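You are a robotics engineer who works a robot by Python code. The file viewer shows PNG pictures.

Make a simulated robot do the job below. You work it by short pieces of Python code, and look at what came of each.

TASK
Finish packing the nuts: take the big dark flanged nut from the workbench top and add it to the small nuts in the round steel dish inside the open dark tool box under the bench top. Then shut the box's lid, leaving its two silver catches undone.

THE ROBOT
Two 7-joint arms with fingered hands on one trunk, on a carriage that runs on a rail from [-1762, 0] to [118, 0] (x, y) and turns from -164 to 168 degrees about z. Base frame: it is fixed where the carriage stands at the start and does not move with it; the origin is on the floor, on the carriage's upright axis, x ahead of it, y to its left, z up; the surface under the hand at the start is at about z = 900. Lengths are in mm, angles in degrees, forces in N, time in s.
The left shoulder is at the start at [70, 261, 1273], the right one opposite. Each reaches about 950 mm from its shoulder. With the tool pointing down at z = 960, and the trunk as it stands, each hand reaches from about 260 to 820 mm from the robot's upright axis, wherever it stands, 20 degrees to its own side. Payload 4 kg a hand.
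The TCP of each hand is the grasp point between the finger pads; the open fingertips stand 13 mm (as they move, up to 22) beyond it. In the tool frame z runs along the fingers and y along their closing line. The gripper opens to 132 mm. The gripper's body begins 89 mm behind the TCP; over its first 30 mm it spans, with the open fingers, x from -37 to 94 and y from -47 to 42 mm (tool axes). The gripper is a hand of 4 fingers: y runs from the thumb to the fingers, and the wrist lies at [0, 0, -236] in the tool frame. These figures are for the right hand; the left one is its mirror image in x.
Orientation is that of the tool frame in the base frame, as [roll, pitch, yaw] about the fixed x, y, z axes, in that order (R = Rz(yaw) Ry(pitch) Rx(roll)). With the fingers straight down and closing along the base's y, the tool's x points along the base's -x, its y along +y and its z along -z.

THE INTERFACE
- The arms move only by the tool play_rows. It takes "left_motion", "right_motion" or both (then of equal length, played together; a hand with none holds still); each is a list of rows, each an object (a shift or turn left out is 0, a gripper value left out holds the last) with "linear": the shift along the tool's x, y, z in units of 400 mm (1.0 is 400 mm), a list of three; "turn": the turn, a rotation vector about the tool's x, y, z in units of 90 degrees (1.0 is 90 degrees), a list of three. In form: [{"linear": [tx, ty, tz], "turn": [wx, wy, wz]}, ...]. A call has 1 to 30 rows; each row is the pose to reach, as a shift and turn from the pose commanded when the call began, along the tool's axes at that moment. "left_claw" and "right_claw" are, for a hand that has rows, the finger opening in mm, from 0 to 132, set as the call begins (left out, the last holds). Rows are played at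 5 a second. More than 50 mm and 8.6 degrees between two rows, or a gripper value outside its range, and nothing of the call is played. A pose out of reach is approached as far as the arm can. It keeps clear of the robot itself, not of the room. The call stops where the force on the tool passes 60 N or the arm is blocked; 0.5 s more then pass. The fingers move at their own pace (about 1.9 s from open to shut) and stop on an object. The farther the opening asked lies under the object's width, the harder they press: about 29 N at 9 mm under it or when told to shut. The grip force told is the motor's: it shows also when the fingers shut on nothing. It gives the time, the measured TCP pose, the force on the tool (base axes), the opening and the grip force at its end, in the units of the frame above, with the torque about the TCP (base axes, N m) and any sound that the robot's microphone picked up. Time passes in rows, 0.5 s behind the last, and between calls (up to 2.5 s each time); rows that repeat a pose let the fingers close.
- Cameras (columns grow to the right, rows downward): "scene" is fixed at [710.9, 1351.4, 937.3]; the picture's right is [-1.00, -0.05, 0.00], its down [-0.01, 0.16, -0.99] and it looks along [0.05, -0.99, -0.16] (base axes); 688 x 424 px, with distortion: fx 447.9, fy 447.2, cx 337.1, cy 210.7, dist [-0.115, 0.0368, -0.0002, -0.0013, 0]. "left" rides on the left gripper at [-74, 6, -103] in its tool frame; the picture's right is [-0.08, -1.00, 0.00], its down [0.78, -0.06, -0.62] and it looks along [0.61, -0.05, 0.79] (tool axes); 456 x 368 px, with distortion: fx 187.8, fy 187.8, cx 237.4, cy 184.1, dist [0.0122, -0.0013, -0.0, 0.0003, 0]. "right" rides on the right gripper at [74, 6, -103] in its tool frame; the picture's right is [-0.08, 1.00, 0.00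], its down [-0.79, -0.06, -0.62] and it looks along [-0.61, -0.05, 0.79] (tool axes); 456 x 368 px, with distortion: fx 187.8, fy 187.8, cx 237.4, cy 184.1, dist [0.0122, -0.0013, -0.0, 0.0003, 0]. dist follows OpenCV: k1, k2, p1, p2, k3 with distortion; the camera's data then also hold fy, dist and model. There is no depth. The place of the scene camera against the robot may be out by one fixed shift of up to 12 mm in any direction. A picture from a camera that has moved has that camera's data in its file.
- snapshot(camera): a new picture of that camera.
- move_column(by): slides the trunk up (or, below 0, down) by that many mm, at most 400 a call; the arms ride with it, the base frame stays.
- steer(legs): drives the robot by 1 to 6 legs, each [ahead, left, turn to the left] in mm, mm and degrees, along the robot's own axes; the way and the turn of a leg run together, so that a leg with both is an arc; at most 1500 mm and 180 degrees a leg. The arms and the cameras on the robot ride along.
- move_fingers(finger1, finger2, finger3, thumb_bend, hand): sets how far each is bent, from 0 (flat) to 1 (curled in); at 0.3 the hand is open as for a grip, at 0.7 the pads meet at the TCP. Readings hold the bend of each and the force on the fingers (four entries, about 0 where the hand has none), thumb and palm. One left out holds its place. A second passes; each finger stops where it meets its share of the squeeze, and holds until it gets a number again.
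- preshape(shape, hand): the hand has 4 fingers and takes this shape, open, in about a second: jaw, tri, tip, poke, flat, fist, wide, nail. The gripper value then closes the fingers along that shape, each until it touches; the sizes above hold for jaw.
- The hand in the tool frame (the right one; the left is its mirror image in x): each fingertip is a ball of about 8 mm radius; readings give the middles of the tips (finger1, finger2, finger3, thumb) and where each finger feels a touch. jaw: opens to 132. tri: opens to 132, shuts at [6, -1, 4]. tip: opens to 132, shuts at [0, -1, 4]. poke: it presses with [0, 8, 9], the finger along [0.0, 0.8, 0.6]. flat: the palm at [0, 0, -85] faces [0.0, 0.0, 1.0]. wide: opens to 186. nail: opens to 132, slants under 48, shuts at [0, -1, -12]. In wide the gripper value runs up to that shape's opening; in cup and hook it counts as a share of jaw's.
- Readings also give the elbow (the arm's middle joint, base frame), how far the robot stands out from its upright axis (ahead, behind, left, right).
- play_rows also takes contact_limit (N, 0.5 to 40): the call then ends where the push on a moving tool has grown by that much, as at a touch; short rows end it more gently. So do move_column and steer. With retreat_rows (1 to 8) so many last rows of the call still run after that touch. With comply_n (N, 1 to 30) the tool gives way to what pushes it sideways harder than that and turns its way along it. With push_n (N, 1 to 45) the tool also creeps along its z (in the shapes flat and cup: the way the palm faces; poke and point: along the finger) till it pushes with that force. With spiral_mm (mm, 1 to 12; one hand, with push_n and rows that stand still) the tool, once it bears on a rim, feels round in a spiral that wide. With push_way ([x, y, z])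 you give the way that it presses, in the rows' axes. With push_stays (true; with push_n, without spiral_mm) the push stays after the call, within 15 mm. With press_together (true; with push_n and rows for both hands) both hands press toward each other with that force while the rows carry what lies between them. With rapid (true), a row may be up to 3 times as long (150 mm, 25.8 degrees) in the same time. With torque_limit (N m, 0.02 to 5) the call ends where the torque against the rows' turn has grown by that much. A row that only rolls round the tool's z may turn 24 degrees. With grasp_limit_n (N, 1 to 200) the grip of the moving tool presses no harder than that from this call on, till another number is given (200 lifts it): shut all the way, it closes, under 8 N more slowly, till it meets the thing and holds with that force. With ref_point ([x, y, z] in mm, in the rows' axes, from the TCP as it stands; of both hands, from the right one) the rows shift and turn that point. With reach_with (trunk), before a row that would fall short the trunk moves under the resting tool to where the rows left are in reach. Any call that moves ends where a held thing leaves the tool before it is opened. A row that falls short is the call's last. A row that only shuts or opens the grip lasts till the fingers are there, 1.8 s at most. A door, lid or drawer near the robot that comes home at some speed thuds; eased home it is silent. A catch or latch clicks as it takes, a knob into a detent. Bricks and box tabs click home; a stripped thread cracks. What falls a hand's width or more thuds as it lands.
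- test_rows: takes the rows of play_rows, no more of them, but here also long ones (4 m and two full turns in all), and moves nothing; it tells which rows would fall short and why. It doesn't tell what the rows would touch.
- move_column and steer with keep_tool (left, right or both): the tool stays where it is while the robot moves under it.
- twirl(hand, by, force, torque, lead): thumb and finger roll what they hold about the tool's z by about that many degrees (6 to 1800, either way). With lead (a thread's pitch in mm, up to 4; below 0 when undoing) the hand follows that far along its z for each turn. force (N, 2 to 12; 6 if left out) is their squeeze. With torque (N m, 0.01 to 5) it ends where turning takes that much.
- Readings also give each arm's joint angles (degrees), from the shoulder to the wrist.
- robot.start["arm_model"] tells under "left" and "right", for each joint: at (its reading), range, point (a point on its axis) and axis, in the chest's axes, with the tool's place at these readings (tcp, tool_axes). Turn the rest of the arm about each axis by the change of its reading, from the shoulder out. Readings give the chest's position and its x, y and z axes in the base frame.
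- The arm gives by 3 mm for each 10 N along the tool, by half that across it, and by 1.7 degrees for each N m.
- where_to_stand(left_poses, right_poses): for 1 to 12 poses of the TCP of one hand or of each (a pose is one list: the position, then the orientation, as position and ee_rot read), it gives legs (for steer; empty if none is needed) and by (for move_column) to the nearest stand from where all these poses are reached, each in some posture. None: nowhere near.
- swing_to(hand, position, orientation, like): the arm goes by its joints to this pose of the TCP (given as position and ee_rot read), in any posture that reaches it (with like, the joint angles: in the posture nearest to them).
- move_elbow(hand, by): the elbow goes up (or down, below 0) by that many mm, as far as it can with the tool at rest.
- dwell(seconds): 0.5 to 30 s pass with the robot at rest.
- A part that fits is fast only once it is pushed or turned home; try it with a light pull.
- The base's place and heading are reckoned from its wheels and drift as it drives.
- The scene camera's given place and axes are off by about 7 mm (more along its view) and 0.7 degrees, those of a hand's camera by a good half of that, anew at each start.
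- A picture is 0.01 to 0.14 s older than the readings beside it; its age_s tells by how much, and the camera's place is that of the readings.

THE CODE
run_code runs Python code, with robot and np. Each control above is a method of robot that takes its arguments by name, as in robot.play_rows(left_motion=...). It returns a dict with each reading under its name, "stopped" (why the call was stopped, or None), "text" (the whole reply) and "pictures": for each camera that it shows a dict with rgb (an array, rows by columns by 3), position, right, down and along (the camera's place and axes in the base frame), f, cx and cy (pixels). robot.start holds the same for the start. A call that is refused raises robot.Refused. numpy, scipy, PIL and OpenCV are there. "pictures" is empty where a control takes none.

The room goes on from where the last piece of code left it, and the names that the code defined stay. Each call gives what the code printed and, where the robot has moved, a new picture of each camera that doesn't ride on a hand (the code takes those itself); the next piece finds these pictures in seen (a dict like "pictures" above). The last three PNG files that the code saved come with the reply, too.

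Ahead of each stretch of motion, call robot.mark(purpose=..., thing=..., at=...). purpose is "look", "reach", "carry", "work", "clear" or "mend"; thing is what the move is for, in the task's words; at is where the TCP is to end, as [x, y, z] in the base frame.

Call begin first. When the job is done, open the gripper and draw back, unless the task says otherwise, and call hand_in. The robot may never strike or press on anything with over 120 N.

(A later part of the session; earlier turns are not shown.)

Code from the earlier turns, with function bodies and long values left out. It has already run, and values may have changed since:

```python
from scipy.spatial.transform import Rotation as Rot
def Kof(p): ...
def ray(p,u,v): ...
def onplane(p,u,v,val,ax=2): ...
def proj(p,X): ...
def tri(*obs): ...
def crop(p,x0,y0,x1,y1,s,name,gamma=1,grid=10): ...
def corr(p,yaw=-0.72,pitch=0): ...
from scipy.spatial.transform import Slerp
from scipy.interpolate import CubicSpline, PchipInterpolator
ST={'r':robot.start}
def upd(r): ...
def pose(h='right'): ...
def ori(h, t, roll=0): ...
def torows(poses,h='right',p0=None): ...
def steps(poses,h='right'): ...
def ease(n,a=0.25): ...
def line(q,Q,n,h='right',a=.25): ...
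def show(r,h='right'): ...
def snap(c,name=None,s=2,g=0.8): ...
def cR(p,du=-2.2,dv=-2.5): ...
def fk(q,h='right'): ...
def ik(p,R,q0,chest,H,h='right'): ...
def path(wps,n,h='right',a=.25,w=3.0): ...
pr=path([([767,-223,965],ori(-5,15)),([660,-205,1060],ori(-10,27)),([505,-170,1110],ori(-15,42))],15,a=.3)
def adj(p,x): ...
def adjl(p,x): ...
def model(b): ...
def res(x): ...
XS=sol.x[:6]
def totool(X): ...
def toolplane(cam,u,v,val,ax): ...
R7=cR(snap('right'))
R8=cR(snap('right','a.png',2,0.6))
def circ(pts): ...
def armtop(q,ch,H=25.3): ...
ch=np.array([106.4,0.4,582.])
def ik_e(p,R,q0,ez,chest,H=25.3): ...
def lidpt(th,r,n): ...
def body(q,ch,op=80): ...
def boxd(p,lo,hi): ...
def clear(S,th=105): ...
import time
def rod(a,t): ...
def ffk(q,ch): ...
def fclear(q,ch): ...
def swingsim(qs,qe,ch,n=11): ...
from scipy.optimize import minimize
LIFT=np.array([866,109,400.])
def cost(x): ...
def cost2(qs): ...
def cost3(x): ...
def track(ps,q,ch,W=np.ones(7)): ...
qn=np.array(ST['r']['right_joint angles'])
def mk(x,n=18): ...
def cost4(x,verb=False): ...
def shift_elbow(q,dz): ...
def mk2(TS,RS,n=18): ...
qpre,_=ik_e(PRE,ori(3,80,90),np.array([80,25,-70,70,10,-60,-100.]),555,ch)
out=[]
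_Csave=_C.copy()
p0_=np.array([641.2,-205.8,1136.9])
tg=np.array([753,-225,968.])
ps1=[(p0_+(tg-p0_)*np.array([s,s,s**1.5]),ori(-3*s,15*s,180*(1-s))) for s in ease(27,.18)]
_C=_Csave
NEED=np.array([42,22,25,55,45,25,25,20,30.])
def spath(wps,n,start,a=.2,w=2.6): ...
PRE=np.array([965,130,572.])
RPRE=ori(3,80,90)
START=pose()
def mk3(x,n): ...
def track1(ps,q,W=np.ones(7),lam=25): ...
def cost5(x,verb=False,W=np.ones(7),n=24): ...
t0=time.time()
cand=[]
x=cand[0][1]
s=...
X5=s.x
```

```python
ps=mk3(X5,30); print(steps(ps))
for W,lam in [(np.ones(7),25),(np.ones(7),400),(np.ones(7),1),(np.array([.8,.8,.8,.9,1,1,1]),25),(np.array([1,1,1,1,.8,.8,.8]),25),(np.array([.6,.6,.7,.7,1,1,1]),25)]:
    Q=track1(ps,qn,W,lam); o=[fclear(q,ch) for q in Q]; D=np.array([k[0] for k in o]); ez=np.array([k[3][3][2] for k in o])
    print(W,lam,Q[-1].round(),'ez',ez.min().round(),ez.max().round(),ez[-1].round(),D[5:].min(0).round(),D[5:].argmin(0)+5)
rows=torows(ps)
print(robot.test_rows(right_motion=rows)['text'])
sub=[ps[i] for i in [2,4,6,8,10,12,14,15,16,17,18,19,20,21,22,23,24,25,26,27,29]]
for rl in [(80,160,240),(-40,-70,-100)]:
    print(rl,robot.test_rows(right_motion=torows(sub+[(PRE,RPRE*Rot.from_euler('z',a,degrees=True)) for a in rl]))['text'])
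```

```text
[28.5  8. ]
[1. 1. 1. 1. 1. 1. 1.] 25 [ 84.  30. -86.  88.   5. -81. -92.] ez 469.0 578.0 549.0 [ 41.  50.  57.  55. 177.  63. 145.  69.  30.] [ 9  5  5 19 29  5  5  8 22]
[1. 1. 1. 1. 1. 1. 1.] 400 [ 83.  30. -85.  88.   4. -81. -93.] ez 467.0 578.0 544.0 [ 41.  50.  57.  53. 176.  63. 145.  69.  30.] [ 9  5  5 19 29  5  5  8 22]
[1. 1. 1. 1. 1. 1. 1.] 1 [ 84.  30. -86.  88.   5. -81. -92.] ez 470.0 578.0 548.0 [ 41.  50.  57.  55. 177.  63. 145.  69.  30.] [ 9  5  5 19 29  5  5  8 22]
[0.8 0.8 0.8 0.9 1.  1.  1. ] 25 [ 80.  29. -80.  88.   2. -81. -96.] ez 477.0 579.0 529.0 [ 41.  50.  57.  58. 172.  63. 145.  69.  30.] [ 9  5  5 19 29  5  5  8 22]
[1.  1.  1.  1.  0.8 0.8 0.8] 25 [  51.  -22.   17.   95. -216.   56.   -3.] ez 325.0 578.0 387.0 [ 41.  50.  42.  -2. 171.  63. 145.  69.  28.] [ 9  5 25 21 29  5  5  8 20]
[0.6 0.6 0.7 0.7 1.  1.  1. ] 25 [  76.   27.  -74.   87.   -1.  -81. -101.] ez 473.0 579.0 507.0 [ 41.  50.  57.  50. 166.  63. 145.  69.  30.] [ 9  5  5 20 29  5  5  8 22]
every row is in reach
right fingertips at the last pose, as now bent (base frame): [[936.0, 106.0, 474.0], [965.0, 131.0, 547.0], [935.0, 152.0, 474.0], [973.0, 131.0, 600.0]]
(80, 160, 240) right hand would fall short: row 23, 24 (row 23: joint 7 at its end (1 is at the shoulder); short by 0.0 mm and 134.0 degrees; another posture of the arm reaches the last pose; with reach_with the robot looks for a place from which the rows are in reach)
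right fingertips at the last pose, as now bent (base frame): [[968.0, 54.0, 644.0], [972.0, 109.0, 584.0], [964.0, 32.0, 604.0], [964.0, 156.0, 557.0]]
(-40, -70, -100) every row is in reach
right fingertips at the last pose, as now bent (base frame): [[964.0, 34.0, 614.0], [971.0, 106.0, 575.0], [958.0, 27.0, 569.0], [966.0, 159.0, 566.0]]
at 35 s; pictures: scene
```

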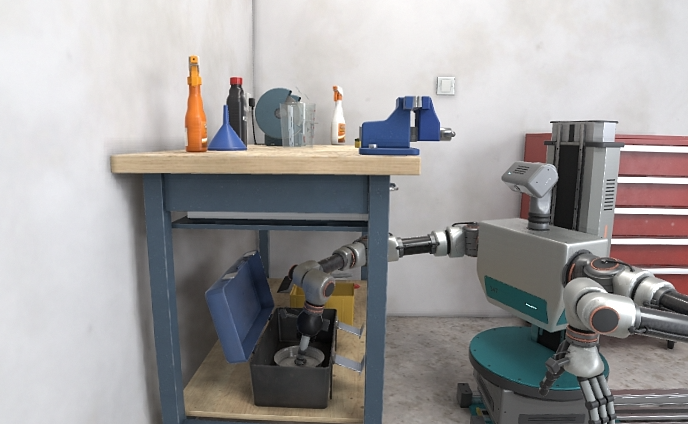

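```python
def mk4(x,n):
    R3=ori(*x[3:6]); Rm=Slerp([0,1],Rot.concatenate([ori(0,14),R3]))
    return spath([([864,112,340],ori(0,14)),([862,116,392],Rm(.22)),(x[:3],R3)],n,START)
def endq(e):
    q=track1([(np.array(e[:3]),ori(e[3],e[4],90))]*4,qpre)[-1]
    return shift_elbow(q,e[5]-ffk(q,ch)[0][3][2])
def cost6(x,verb=False):
    ps=mk4(x,10); Q=track1(ps,qn); qs=Q[-1]; Dr=np.array([fclear(q,ch)[0] for q in Q]); Dr[:3,1:]=99
    qe=QE
    T,D,dev,sink,o=swingsim(qs,qe,ch,11)
    c=np.linalg.norm(T[0]-LIFT)+np.linalg.norm(np.diff(T,axis=0),axis=1).sum()+np.degrees((ori(0,14).inv()*ori(*x[3:6])).magnitude())+np.linalg.norm((qe-qs)*[2,2,2,2,1,1,1])
    c+=np.maximum(0,NEED+[8,0,0,0,0,0,0,0,5]-D).sum()*4+np.maximum(0,NEED-Dr).sum()*4+max(0,dev-140)*5+max(0,sink-10)*5+max(0,34-qs[5])*30+max(0,-120-qs[6])*10
    if verb: print(round(c),x,'dev',round(dev),round(sink),'\n',np.c_[Q,Dr].round().astype(int)[2:],'\n',np.c_[T,D].round().astype(int))
    return c
sols=[]
for e in [(950,125,562,5,80,560),(945,120,565,12,86,560)]:
    QE=endq(e); print('E',e,QE)
    x=np.r_[850,150,490,80,72,70.]
    s=minimize(cost6,x,method='Nelder-Mead',options=dict(maxfev=500,adaptive=True,initial_simplex=np.vstack([x,x+np.diag([30,30,25,12,8,15])])))
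    cost6(s.x,True); sols.append((s.x,e,QE))
```

```text
E (950, 125, 562, 5, 80, 560) [ 86.3  33.  -91.5  93.8   6.3 -80.8 -88.3]
597 [864.   49.4 467.6  71.2  70.7  51.4] dev 55 0 
 [[  88   27  -85   60 -105   85  -32   86   99   99   99   99   99   99   99   99]
 [  89   33  -82   67 -104   80  -33   64   57   63  131  225   63  154   69   81]
 [  87   38  -78   74 -102   73  -34   57   65   71  127  229   65  170   64   78]
 [  85   44  -75   80 -100   65  -38   60   73   79  119  240   64  183   58   72]
 [  80   51  -71   84  -95   56  -44   73   79   85  110  258   60  204   53   66]
 [  73   56  -66   87  -86   45  -56   89   84   90  107  283   55  231   46   58]
 [  63   60  -59   87  -70   36  -76  114   88   95   76  303   49  258   40   50]
 [  56   60  -54   87  -61   34  -87  127   89   97   58  313   47  270   37   46]] 
 [[864  49 468 127  89  97  58 313  47 270  37  46]
 [876  82 511 121 110 119  55 295  97 260  60  46]
 [891 105 550 115  92 128  56 288  82 243  80  46]
 [906 121 581  88  81 108  59 290  74 226  98  44]
 [922 132 602  68  79  94  64 286  76 217 113  41]
 [938 138 613  56  82  88  69 268  85 210 122  37]
 [951 142 614  53  86  91  73 253  99 203 123  35]
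 [959 143 607  57  92  96  80 239 108 195 115  36]
 [963 141 594  66  99 102  89 226 121 188 102  41]
 [960 135 578  71 107 107 100 215 131 184  90  51]
 [950 125 562  67 118 111 113 192 143 186  85  61]]
E (945, 120, 565, 12, 86, 560) [ 86.5  38.4 -95.3  97.6  -1.8 -72.5 -83.8]
551 [865.2  68.  451.   70.9  68.2  42.8] dev 57 0 
 [[  88   27  -85   60 -105   85  -33   86   99   99   99   99   99   99   99   99]
 [  89   32  -82   67 -104   80  -33   63   59   65  133  224   63  153   68   82]
 [  88   38  -79   74 -103   73  -36   56   67   73  129  226   64  169   61   75]
 [  85   44  -76   80 -101   66  -40   60   74   80  121  234   64  179   55   68]
 [  81   49  -72   84  -97   56  -47   76   80   87  111  249   63  195   48   60]
 [  74   55  -68   86  -89   45  -60   95   86   92  105  269   61  215   40   50]
 [  65   58  -62   86  -74   36  -80  120   83   92   74  288   57  235   32   40]
 [  59   58  -58   86  -66   34  -91  135   74   86   55  295   50  244   27   35]] 
 [[865  68 451 135  74  86  55 295  50 244  27  35]
 [871  99 492 129  97 102  55 274  88 238  53  41]
 [879 122 530 121  86 121  58 264  76 233  69  46]
 [888 138 561 109  77 103  62 261  71 215  88  49]
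 [900 147 584  86  74  90  68 266  72 206 103  50]
 [912 152 599  71  75  83  74 259  77 201 113  49]
 [925 153 605  64  76  81  80 246  86 197 117  47]
 [935 150 603  64  79  84  86 235  97 193 114  47]
 [943 144 594  69  83  86  94 227 107 190 104  48]
 [946 134 581  80  88  88 103 221 117 189  92  52]
 [945 120 565  89  95  89 114 217 128 193  82  60]]
at 35 s; pictures: none, as the robot has not moved
```

```python
x=np.array([862,55,468,71,69,52.]); START=pose()
ps=mk4(x,17); print(steps(ps))
Q=track1(ps,qn); print(Q[-1],ffk(Q[-1],ch)[0][3],np.array([fclear(q,ch)[0] for q in Q])[5:].min(0))
t=robot.test_rows(right_motion=torows(ps))['text']; print(t)
if 'every row' in t and steps(ps)[1]<8.5:
    robot.mark(purpose='reach',thing="tool box's lid",at=[950,125,562])
    r=upd(robot.play_rows(right_motion=torows(ps))); show(r)
    R11=cR(snap('right','a.png',2,0.7))
    S4=adj(snap('scene'),XS); crop(S4,190,200,420,415,5,'b.png',0.6)
```

```text
[17.9  6.9]
[ 58.3  60.  -55.5  87.3 -64.9  35.3 -82. ] [ 582.7 -405.6  487.5] [ 55.7  51.9  58.   65.4 212.4  50.3 144.5  39.8  49.1]
every row is in reach
right fingertips at the last pose, as now bent (base frame): [[927.0, -4.0, 411.0], [875.0, 48.0, 448.0], [889.0, 0.0, 384.0], [848.0, 73.0, 488.0]]
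stopped None
t 38.6
right_position [861.9, 56.3, 467.6]
right_ee_rot [-116.2, -35.4, -3.2]
right_force [0.0, -0.2, 0.7]
right_wrist_torque [0.03, 0.0, 0.0]
right_grip_width 38.5
right_grip_force 0.0
right_bend [0.01, 0.58, 0.01, 0.59]
right_finger forces [0.0, 0.0, 0.0, 0.0, 0.1, 0.0]
right_fingertips [[22.6, 102.1, -11.5], [0.2, 27.3, 4.5], [-23.1, 101.8, -12.3], [0.2, -29.0, 3.3]]
right_joint angles [58.0, 59.2, -54.6, 87.1, -66.2, 35.9, -81.5]
right_elbow [586.1, -405.8, 484.6]
chest position [106.4, 0.4, 582.0]
robot x, y, heading [107.0, 1.9, 25.3]
["right joints allow a turn about the tool's z of: [360.0, -90.0]", 'trunk travel left (down, up): [-60.0, 880.0]']
at 39 s; pictures: scene, a.png, b.png
```

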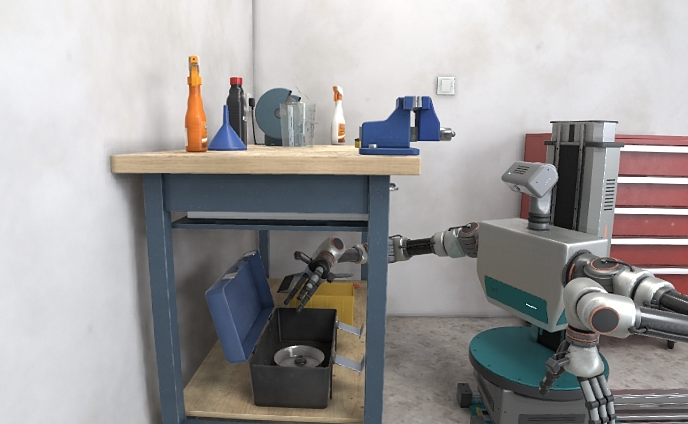

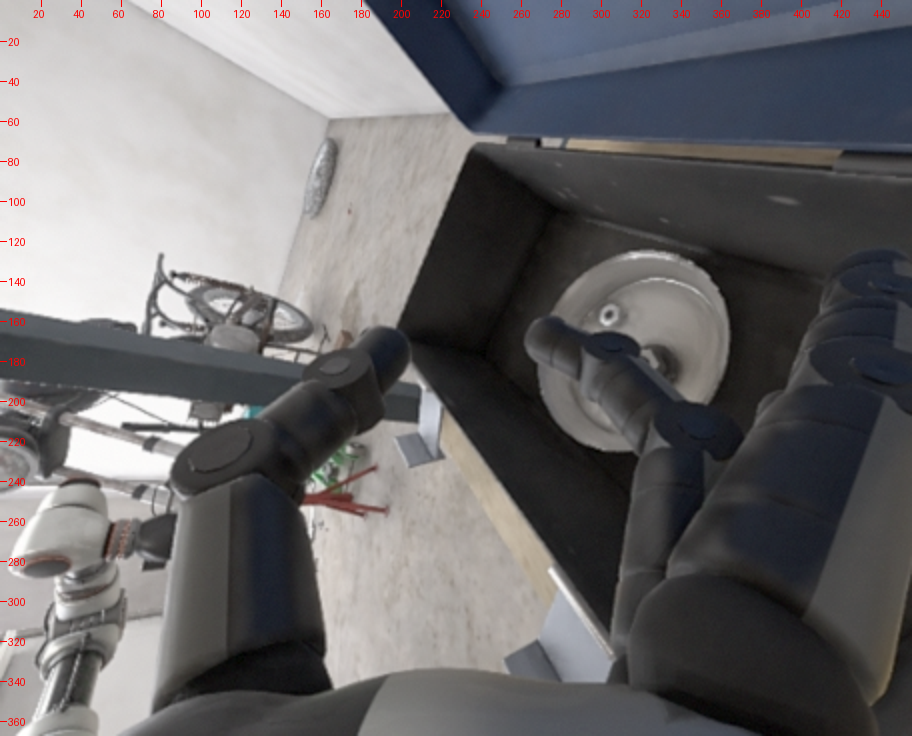

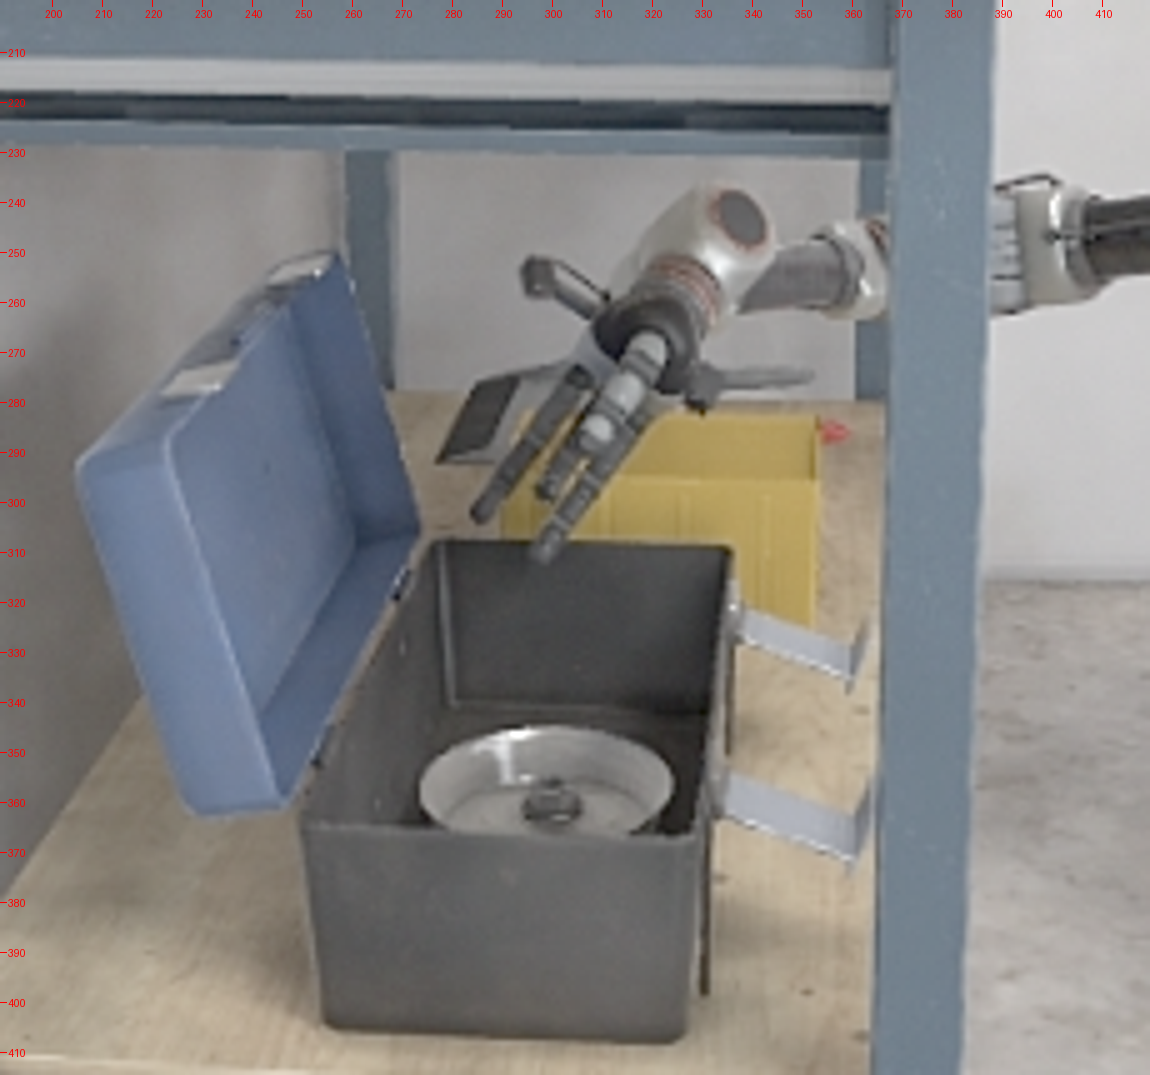

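```python
qn=np.array(ST['r']['right_joint angles']); e=(952,126,566,4,80,555); QE=endq(e)
T,D,dev,sink,o=swingsim(qn,QE,ch,15); print(QE,dev,sink,D.min(0))
if D.min()>28:
    r=upd(robot.swing_to(hand='right',position=list(e[:3]),orientation=ori(e[3],e[4],90).as_euler('xyz',degrees=True).tolist(),like=QE.round(1).tolist())); show(r)
    R12=cR(snap('right','a.png',2,0.7))
    S5=adj(snap('scene'),XS); crop(S5,190,200,420,415,5,'b.png',0.6)
```

```text
[ 85.3  32.  -89.3  92.6   5.8 -81.8 -89.8] 68.15766606005974 0.0 [ 39.6  87.6  94.3  58.8 186.9  53.7 185.3  39.9  37.4]
stopped None
t 41.5
right_position [952.0, 125.9, 567.0]
right_ee_rot [-99.8, 0.1, -85.8]
right_force [-1.0, -0.6, 0.6]
right_wrist_torque [0.0, 0.03, -0.01]
right_grip_width 38.5
right_grip_force 0.1
right_bend [0.01, 0.58, 0.01, 0.59]
right_finger forces [0.1, 0.1, 0.0, 0.0, 0.1, 0.0]
right_fingertips [[22.6, 102.1, -11.5], [0.2, 27.3, 4.5], [-23.1, 101.8, -12.3], [0.2, -29.0, 3.3]]
right_joint angles [83.1, 31.4, -86.6, 92.2, 4.1, -81.7, -91.4]
right_elbow [655.7, -214.3, 544.1]
chest position [107.0, -0.0, 584.8]
robot x, y, heading [107.0, 1.9, 25.3]
['trunk travel left (down, up): [-60.0, 880.0]']
at 42 s; pictures: scene, a.png, b.png
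```

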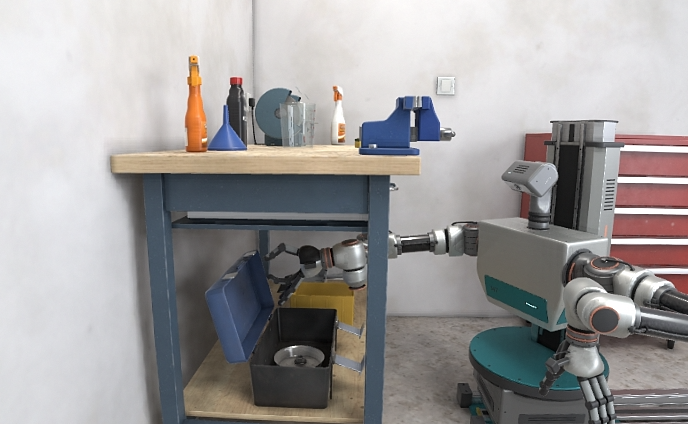

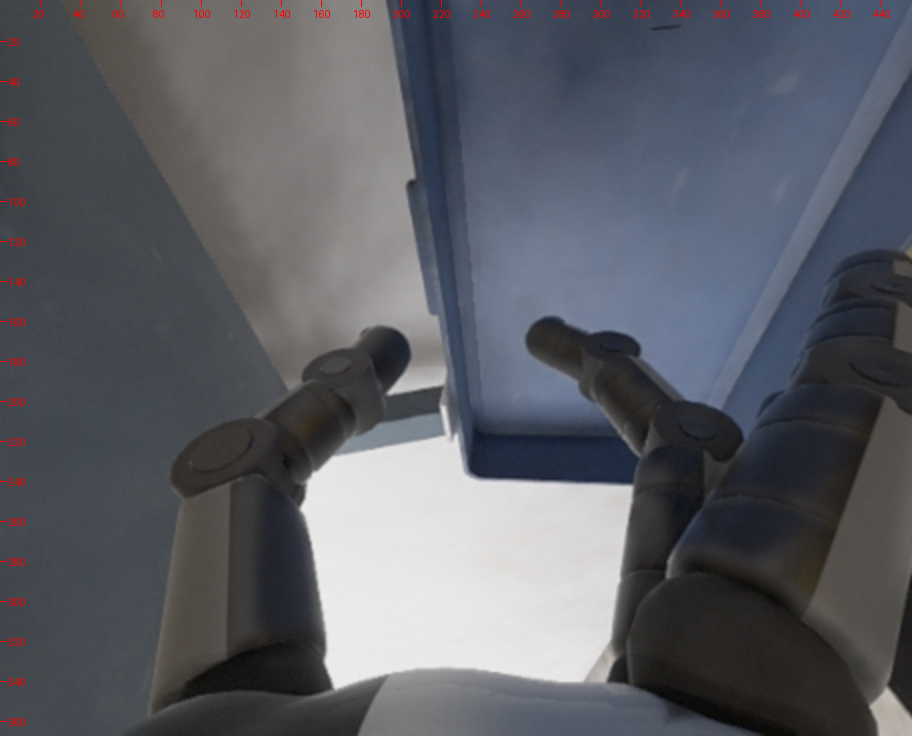

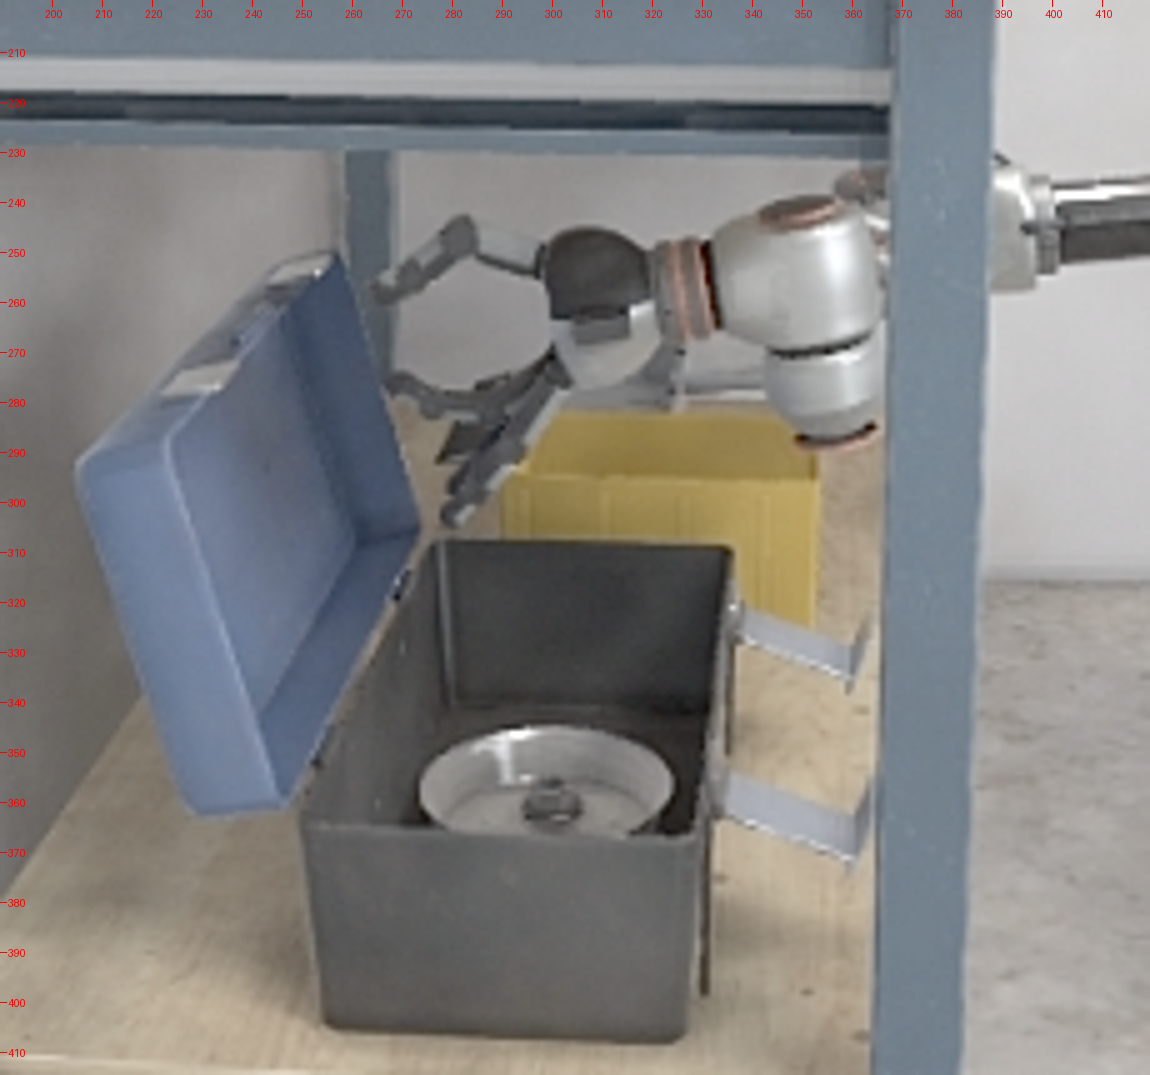

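```python
crop(R12,170,0,300,260,5,'a.png',0.6)
ims=[snap('scene')['rgb'].astype(float) for i in range(4)]
S5['rgb']=np.mean(ims,0).astype(np.uint8); crop(S5,215,235,315,320,12,'b.png',0.6,5)
crop(R11,170,0,456,130,5,'c.png',0.6)
p,R=pose(); ft=p+R.apply(np.array(ST['r']['right_fingertips'])); print(ft,proj(S5,ft))
for nm,(rr,nn) in dict(A=(208.5,0),Ain=(205,47),back=(6.5,0),backin=(8,47)).items():
    a=lidpt(105,rr,nn); print(nm,a,proj(R12,[[a[0],y,a[1]] for y in(50,130,200,325)]).tolist())
```

```text
[[925.  101.4 468.3]
 [951.8 125.7 539.3]
 [920.9 147.  468.8]
 [960.2 126.3 595. ]] [[279.8 298. ]
 [268.8 277.2]
 [278.6 303.4]
 [265.6 258.5]]
A [1033.   574.4] [[194.43471389653547, 21.375242414699102], [211.84968031917387, 128.8011890887409], [220.30400833606726, 181.128280945043], [229.08604698761343, 235.63454012629774]]
Ain [1077.5  558.9] [[211.2775144195369, 17.82946598072087], [221.78660329600498, 109.79929322521498], [227.40258097810013, 158.9752624350402], [233.63414949604612, 213.5827502402758]]
back [980.7 379.3] [[530.8049653999285, -6.183502136433901], [437.65498115568016, 124.05007711563272], [395.936688538063, 182.63652207478313], [355.15228672129206, 240.4747514697277]]
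backin [1026.5  368.6] [[464.013086639843, -3.154745092348321], [405.14248591892704, 104.06367050050066], [375.4805266236222, 158.43040279050302], [344.09573350538363, 216.4784770832225]]
at 42 s; pictures: a.png, b.png, c.png
```

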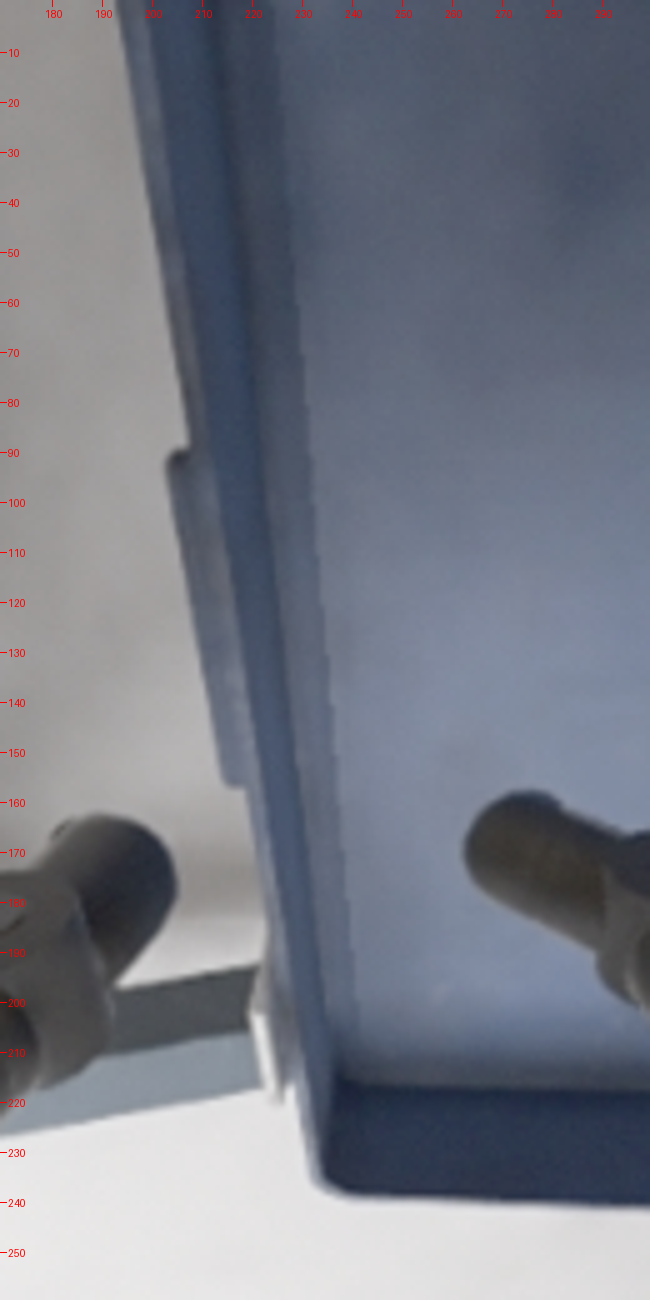

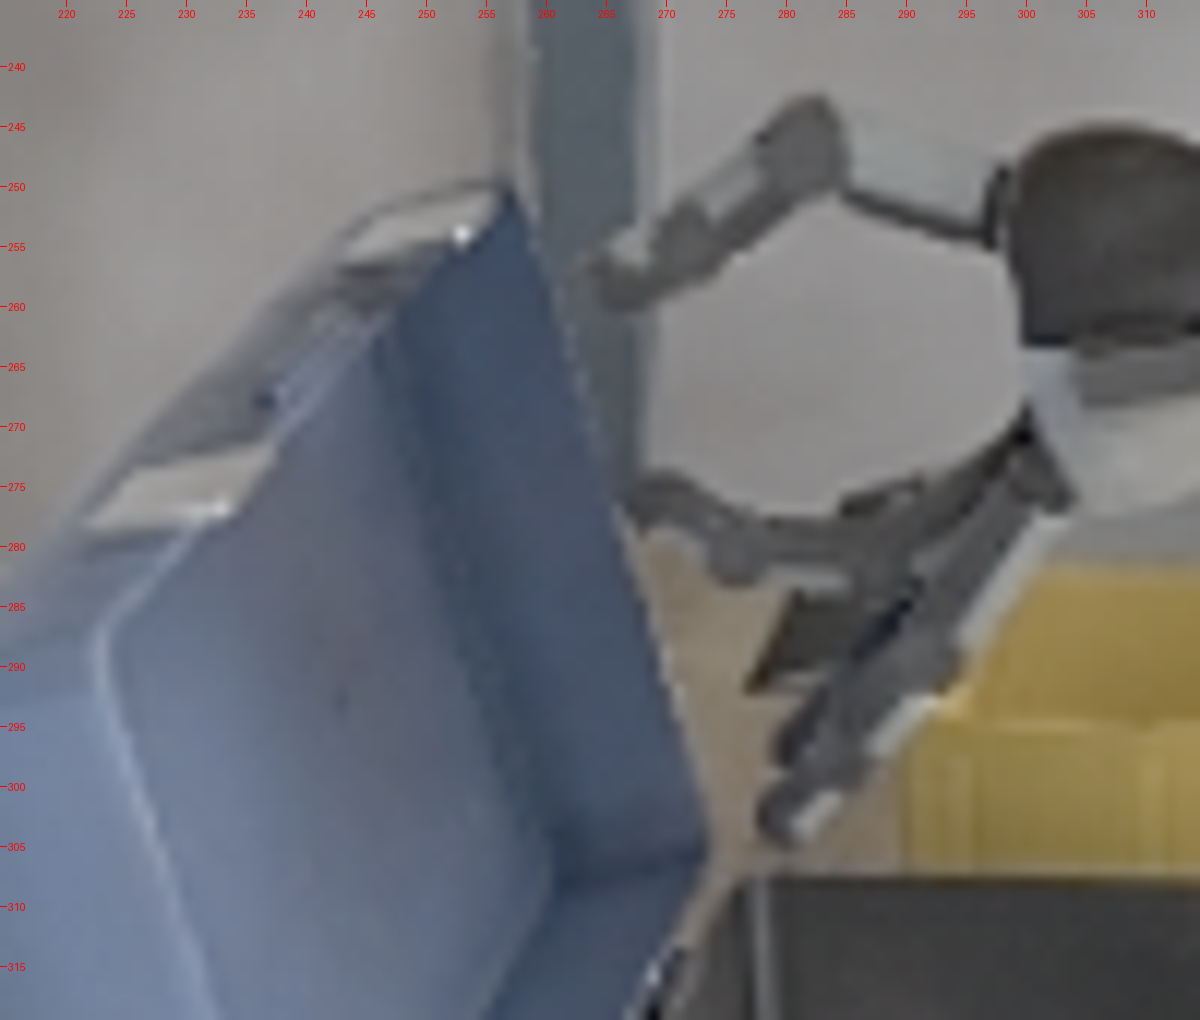

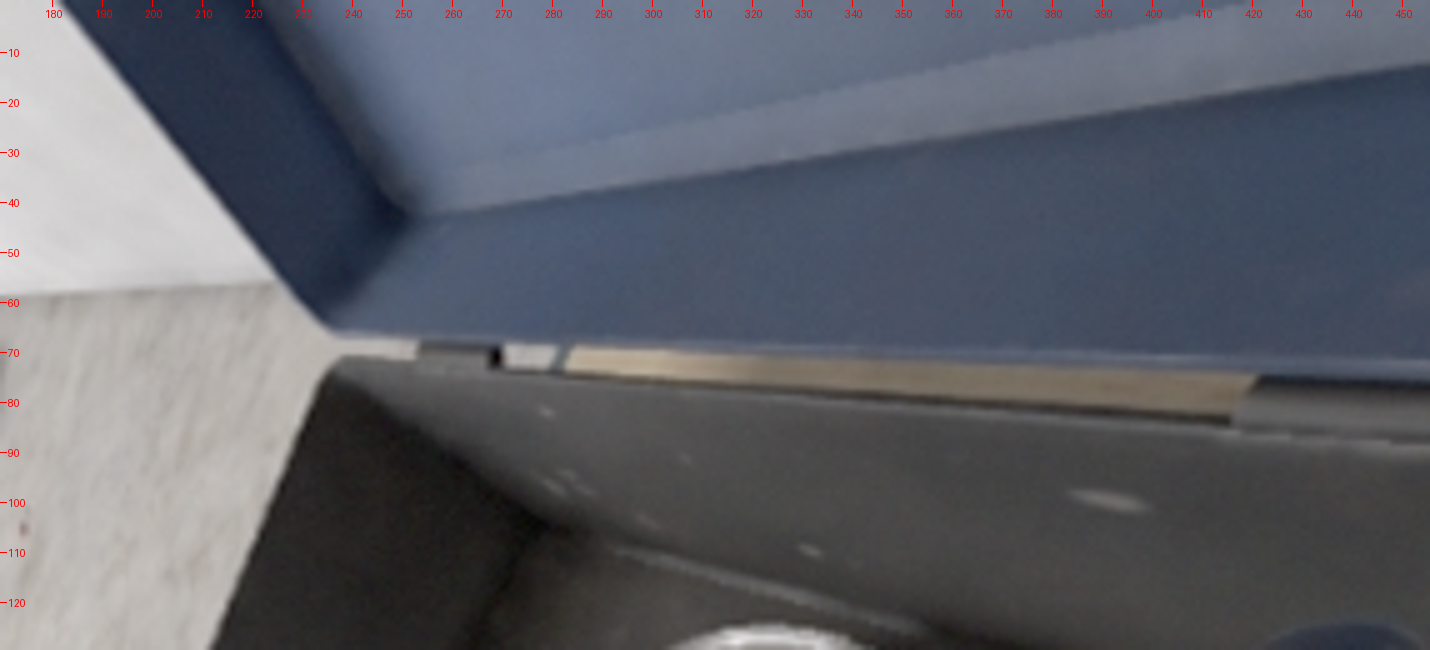

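```python
S5c=dict(S5); S5c['cx']=S5['cx']+1.0; S5c['cy']=S5['cy']-1.0
def xzline(obs,slope=0.0):
    A=[];b=[]
    for cam,uvs in obs:
        for uv in uvs:
            o,d=ray(cam,*uv); o2=np.array([o[0]-slope*(o[1]-130),o[2]]); d2=np.array([d[0]-slope*d[1],d[2]]); n=np.array([-d2[1],d2[0]])/np.linalg.norm(d2)
            w=1/len(uvs)**.5; A.append(n*w);b.append(n@o2*w)
    A=np.array(A);b=np.array(b); s=np.linalg.lstsq(A,b,rcond=None)[0]; return s,(A@s-b).round(1)
print('A',xzline([(R12,[(192.7,0),(207.5,88),(218.7,160),(228,218)]),(S5c,[(222.8,286.5),(257,249.8)])]))
print('A via y', onplane(S5c,222.3,287,325,1),onplane(S5c,257.3,250,-65,1),tri((S5c,222.3,287),(R12,232,239)))
print('lid back rim',xzline([(R11,[(238,66.3),(300,69),(420,74.5)]),(S5c,[(246.3,361),(273.6,305.5)])]),onplane(S5c,246.3,361,325,1),onplane(S5c,273.6,305.5,-65,1))
print('box back rim',xzline([(R11,[(239,71),(300,76),(416,85.5)]),(S5c,[(248.8,364),(276,307.3)])]),onplane(S5c,248.8,364,325,1),onplane(S5c,276,307.3,-65,1))
print('front rim',xzline([(R7,[(20,28),(150,41),(240,46),(370,53)]),(R8,[(200,320),(290,317)]),(R11,[(206,174),(240,227),(275,283)])]),onplane(S5c,329.5,366.8,325,1),onplane(S5c,336.3,309,-65,1))
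print('lip',onplane(R12,202.5,91,1034,0),onplane(R12,214,156,1034,0),'wall inner',onplane(R12,219.5,70,1070,0),onplane(R12,210.5,70,1031,0),onplane(R12,205.3,70,1031,0))
print('roof back edge',[onplane(R12,*uv,1165,0) for uv in [(32,0),(143,195)]])
```

```text
A (array([1028. ,  572.6]), array([-0.4, -0. ,  0.1,  0.4, -1.1,  1.1]))
A via y [1029.9  325.   573. ] [1030.3  -65.   565.9] (array([1028.4,  328. ,  572.2]), [1.9, 1.9])
lid back rim (array([974.6, 381.8]), array([ 0.8,  0.1, -0.1, -0.1, -0.5])) [976.5 325.  378. ] [979.  -65.  374.3]
box back rim (array([1002. ,  301.9]), array([ 0.7, -0.3, -0.8,  0.1,  0.3])) [970.4 325.  369.9] [971.  -65.  368.1]
front rim (array([768. , 370.8]), array([ 1.2,  1.6,  0.5, -0.6,  2. ,  2. , -5.7, -1.2,  1.8])) [766.2 325.  371.3] [767.9 -65.  368.8]
lip [1034.    95.1  577.1] [1034.   162.6  576.9] wall inner [1070.    88.2  557.3] [1031.    79.5  568. ] [1031.    79.2  572.1]
roof back edge [array([1165. ,   28.3,  733.8]), array([1165. ,  319.2,  736.8])]
at 42 s; pictures: none, as the robot has not moved
```

```python
HX,HZ,LR=976.5,371.,208.; TH0=104.6; HD=6; YL=129
ch=np.array([107,0,584.8])
def pinchpose(th,t,n=20,r=206.3):
    P_=lidpt(th,r,n); R=ori(HD,t,90); return np.array([P_[0],YL,P_[1]])-R.apply([0,-1,4.3]),R
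pp,Rp=pinchpose(TH0,78); print(pp)
ps=path([(pp-Rp.apply([0,0,45]),Rp),(pp,Rp)],8,a=.3)
Q=track1(ps,ST['r']['right_joint angles']); print(Q[-1],np.array([fclear(q,ch)[0] for q in Q]).min(0))
robot.mark(purpose='reach',thing="tool box's lid",at=pp.round().tolist())
r=upd(robot.play_rows(right_motion=torows(ps))); show(r)
R13=cR(snap('right','a.png',2,0.7))
S6=adj(snap('scene'),XS); crop(S6,190,200,420,415,5,'b.png',0.6)
for nm,(rr,nn) in dict(A=(208,0),lip=(214,2),Ain=(204.5,40)).items():
    a=lidpt(TH0,rr,nn); print(nm,a,proj(R13,[[a[0],y,a[1]] for y in(96,130,162)]).round(1).tolist())
```

```text
[1043.5  128.5  565.5]
[ 85.   27.5 -86.8  71.7   8.7 -64.  -95.4] [ 46.5 120.2 118.2 101.5 187.1 138.3 188.8  83.6 -10. ]
stopped None
t 43.6
right_position [1044.1, 129.0, 565.4]
right_ee_rot [-102.2, 0.2, -84.3]
right_force [0.1, -0.7, 0.8]
right_wrist_torque [0.0, -0.01, 0.0]
right_grip_width 38.5
right_grip_force 0.2
right_bend [0.01, 0.58, 0.01, 0.59]
right_finger forces [0.0, 0.0, 0.0, 0.0, 0.0, 0.0]
right_fingertips [[22.6, 102.1, -11.5], [0.2, 27.3, 4.5], [-23.1, 101.8, -12.3], [0.2, -29.0, 3.3]]
right_joint angles [86.4, 27.1, -88.4, 71.4, 10.0, -64.1, -94.7]
right_elbow [655.0, -188.8, 558.8]
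chest position [105.9, 0.7, 579.3]
robot x, y, heading [107.0, 1.9, 25.3]
["right joints allow a turn about the tool's z of: [330.0, -110.0]", 'trunk travel left (down, up): [-60.0, 880.0]']
A [1028.9  572.3] [[220.9, 148.8], [227.1, 195.2], [230.9, 224.2]]
lip [1032.4  577.6] [[209.4, 146.9], [217.8, 192.9], [223.1, 222.0]]
Ain [1066.8  558.8] [[231.9, 113.3], [235.1, 156.5], [237.2, 185.8]]
at 44 s; pictures: scene, a.png, b.png
```

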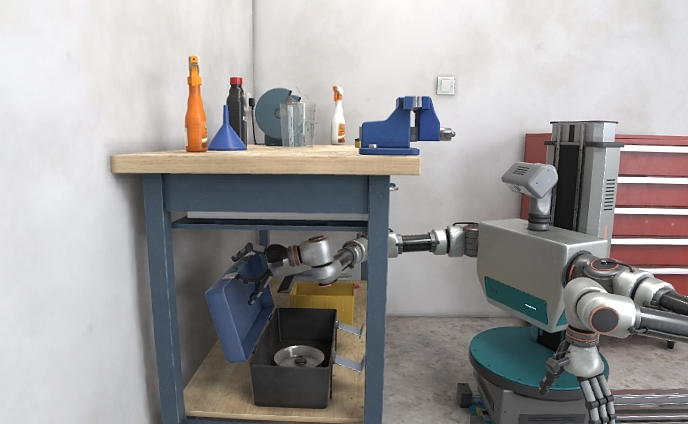

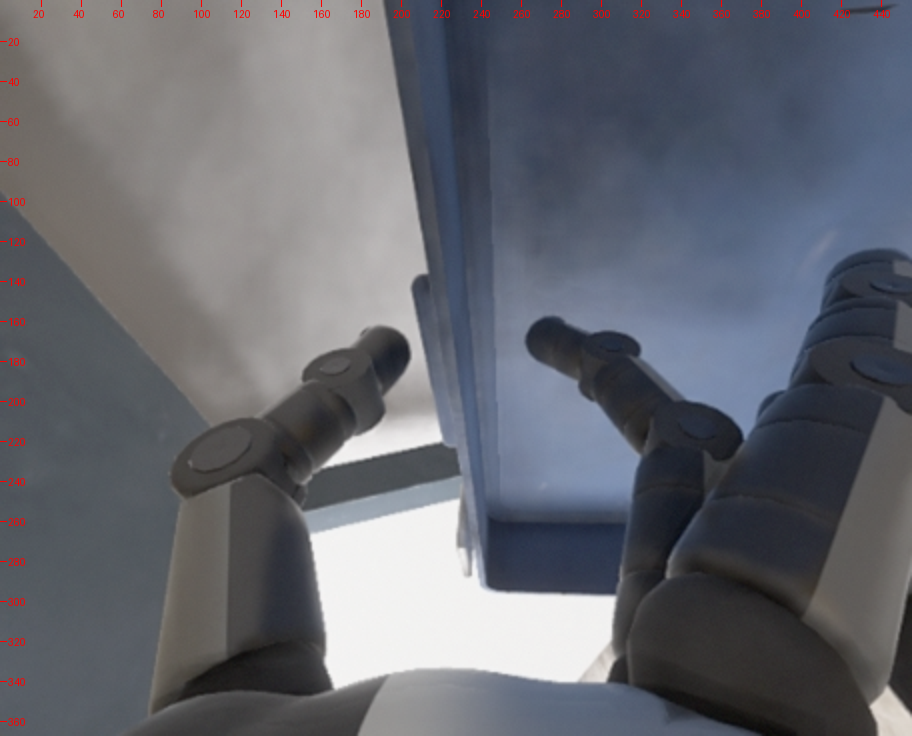

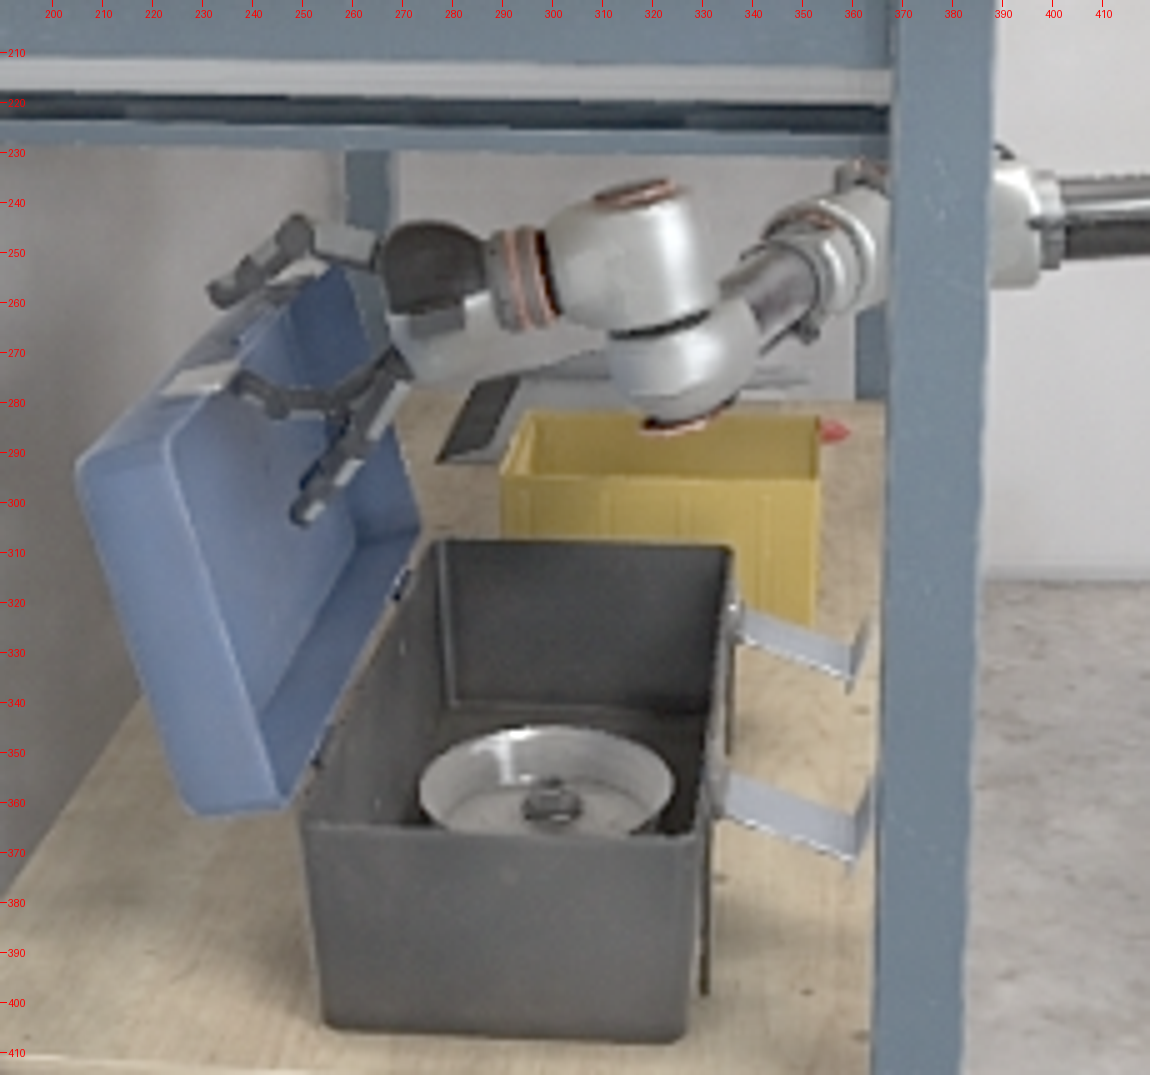

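```python
crop(R13,170,110,300,310,6,'a.png',0.6)
print(tri((R12,203,89.7),(R13,205.5,137)),tri((R12,214.3,156.5),(R13,221,222)),tri((R12,233.5,238.5),(R13,241.5,293.5)))
print(xzline([(R12,[(192.7,0),(207.5,88),(218.7,160),(228,218)]),(R13,[(191.5,0),(212.5,135),(227,224)])]))
p,R=pose(); print(p+R.apply(np.array(ST['r']['right_fingertips'])))
```

```text
(array([1044.5,   97.1,  577.5]), [1.0, 1.0]) (array([1033.5,  163. ,  577.9]), [1.2, 1.2]) (array([1029.1,  330.1,  569.1]), [1.3, 1.3])
(array([1108.7,  570.8]), array([-0.5,  0. ,  0.1,  0.6,  0. , -0.2,  0. ]))
[[1013.7  103.6  468. ]
 [1042.7  128.8  537.8]
 [1008.4  149.   468.6]
 [1053.4  129.6  593. ]]
at 44 s; pictures: a.png
```

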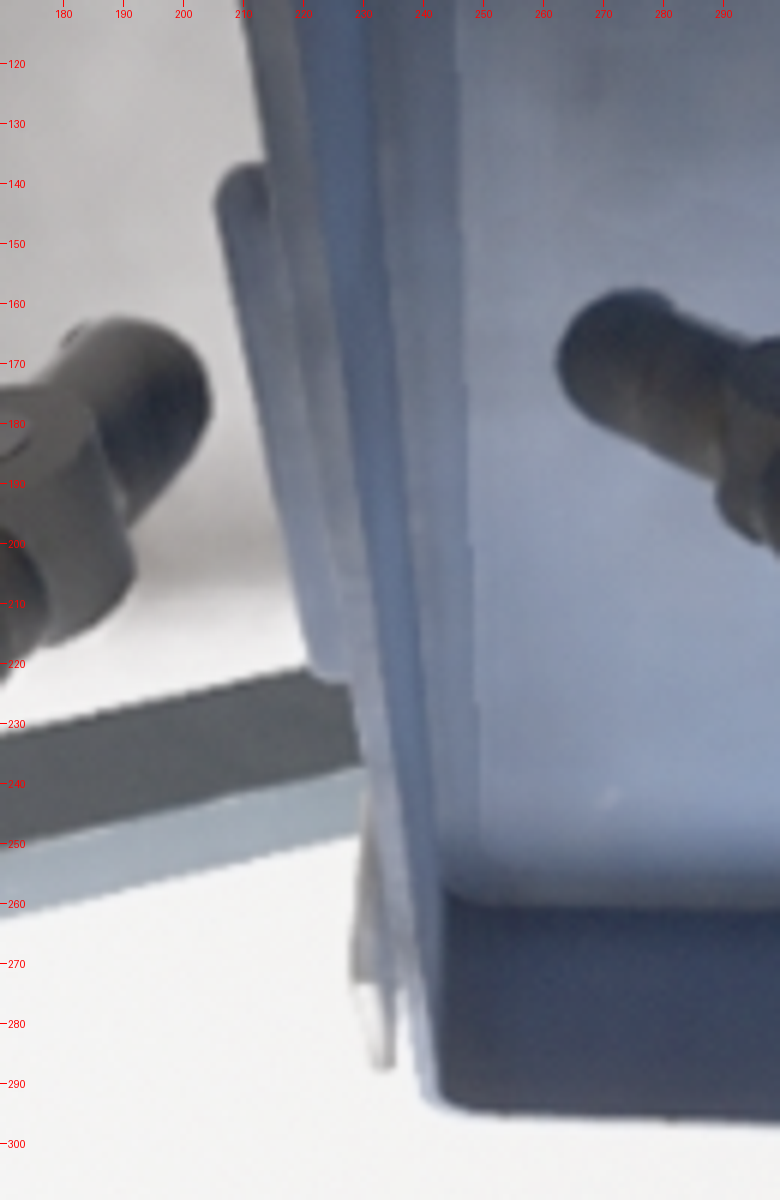

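```python
pp,Rp=pinchpose(TH0,78,25,207.5)
r=upd(robot.play_rows(right_motion=torows([(pp,Rp)]*5),right_claw=0,grasp_limit_n=14)); show(r)
R14=cR(snap('right','a.png',2,0.7))
p,R=pose(); ft=p+R.apply(np.array(r['right_fingertips'])); print(ft)
def tolid(X,th):
    a=np.radians(th); d=np.array([X[0]-HX,X[2]-HZ]); return np.array([d@[-np.cos(a),np.sin(a)],d@[np.sin(a),np.cos(a)]])
print([tolid(f,TH0) for f in ft])
```

```text
stopped None
t 45.0
right_position [1046.7, 126.5, 565.1]
right_ee_rot [-102.2, -0.4, -83.8]
right_force [-0.1, -0.6, 0.8]
right_wrist_torque [0.01, 0.01, 0.03]
right_grip_width 4.5
right_grip_force 2.3
right_bend [0.01, 0.68, 0.01, 0.69]
right_finger forces [0.0, 0.8, 0.1, 0.0, 1.3, 0.0]
right_fingertips [[22.6, 102.1, -11.5], [0.0, 11.2, 5.4], [-23.1, 101.8, -12.3], [-0.3, -13.2, 4.2]]
right_joint angles [86.6, 27.2, -88.6, 70.6, 10.3, -62.9, -95.5]
right_elbow [652.9, -189.0, 561.2]
chest position [105.9, 0.7, 579.3]
robot x, y, heading [107.0, 1.9, 25.3]
["right joints allow a turn about the tool's z of: [330.0, -110.0]", 'trunk travel left (down, up): [-60.0, 880.0]']
[[1016.6   99.8  467.9]
 [1049.6  126.7  553. ]
 [1010.9  145.2  468. ]
 [1053.5  127.6  577.1]]
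[array([103.9,  14.4]), array([194.6,  24.9]), array([102.6,   8.9]), array([218.9,  22.6])]
at 45 s; pictures: scene, a.png
```

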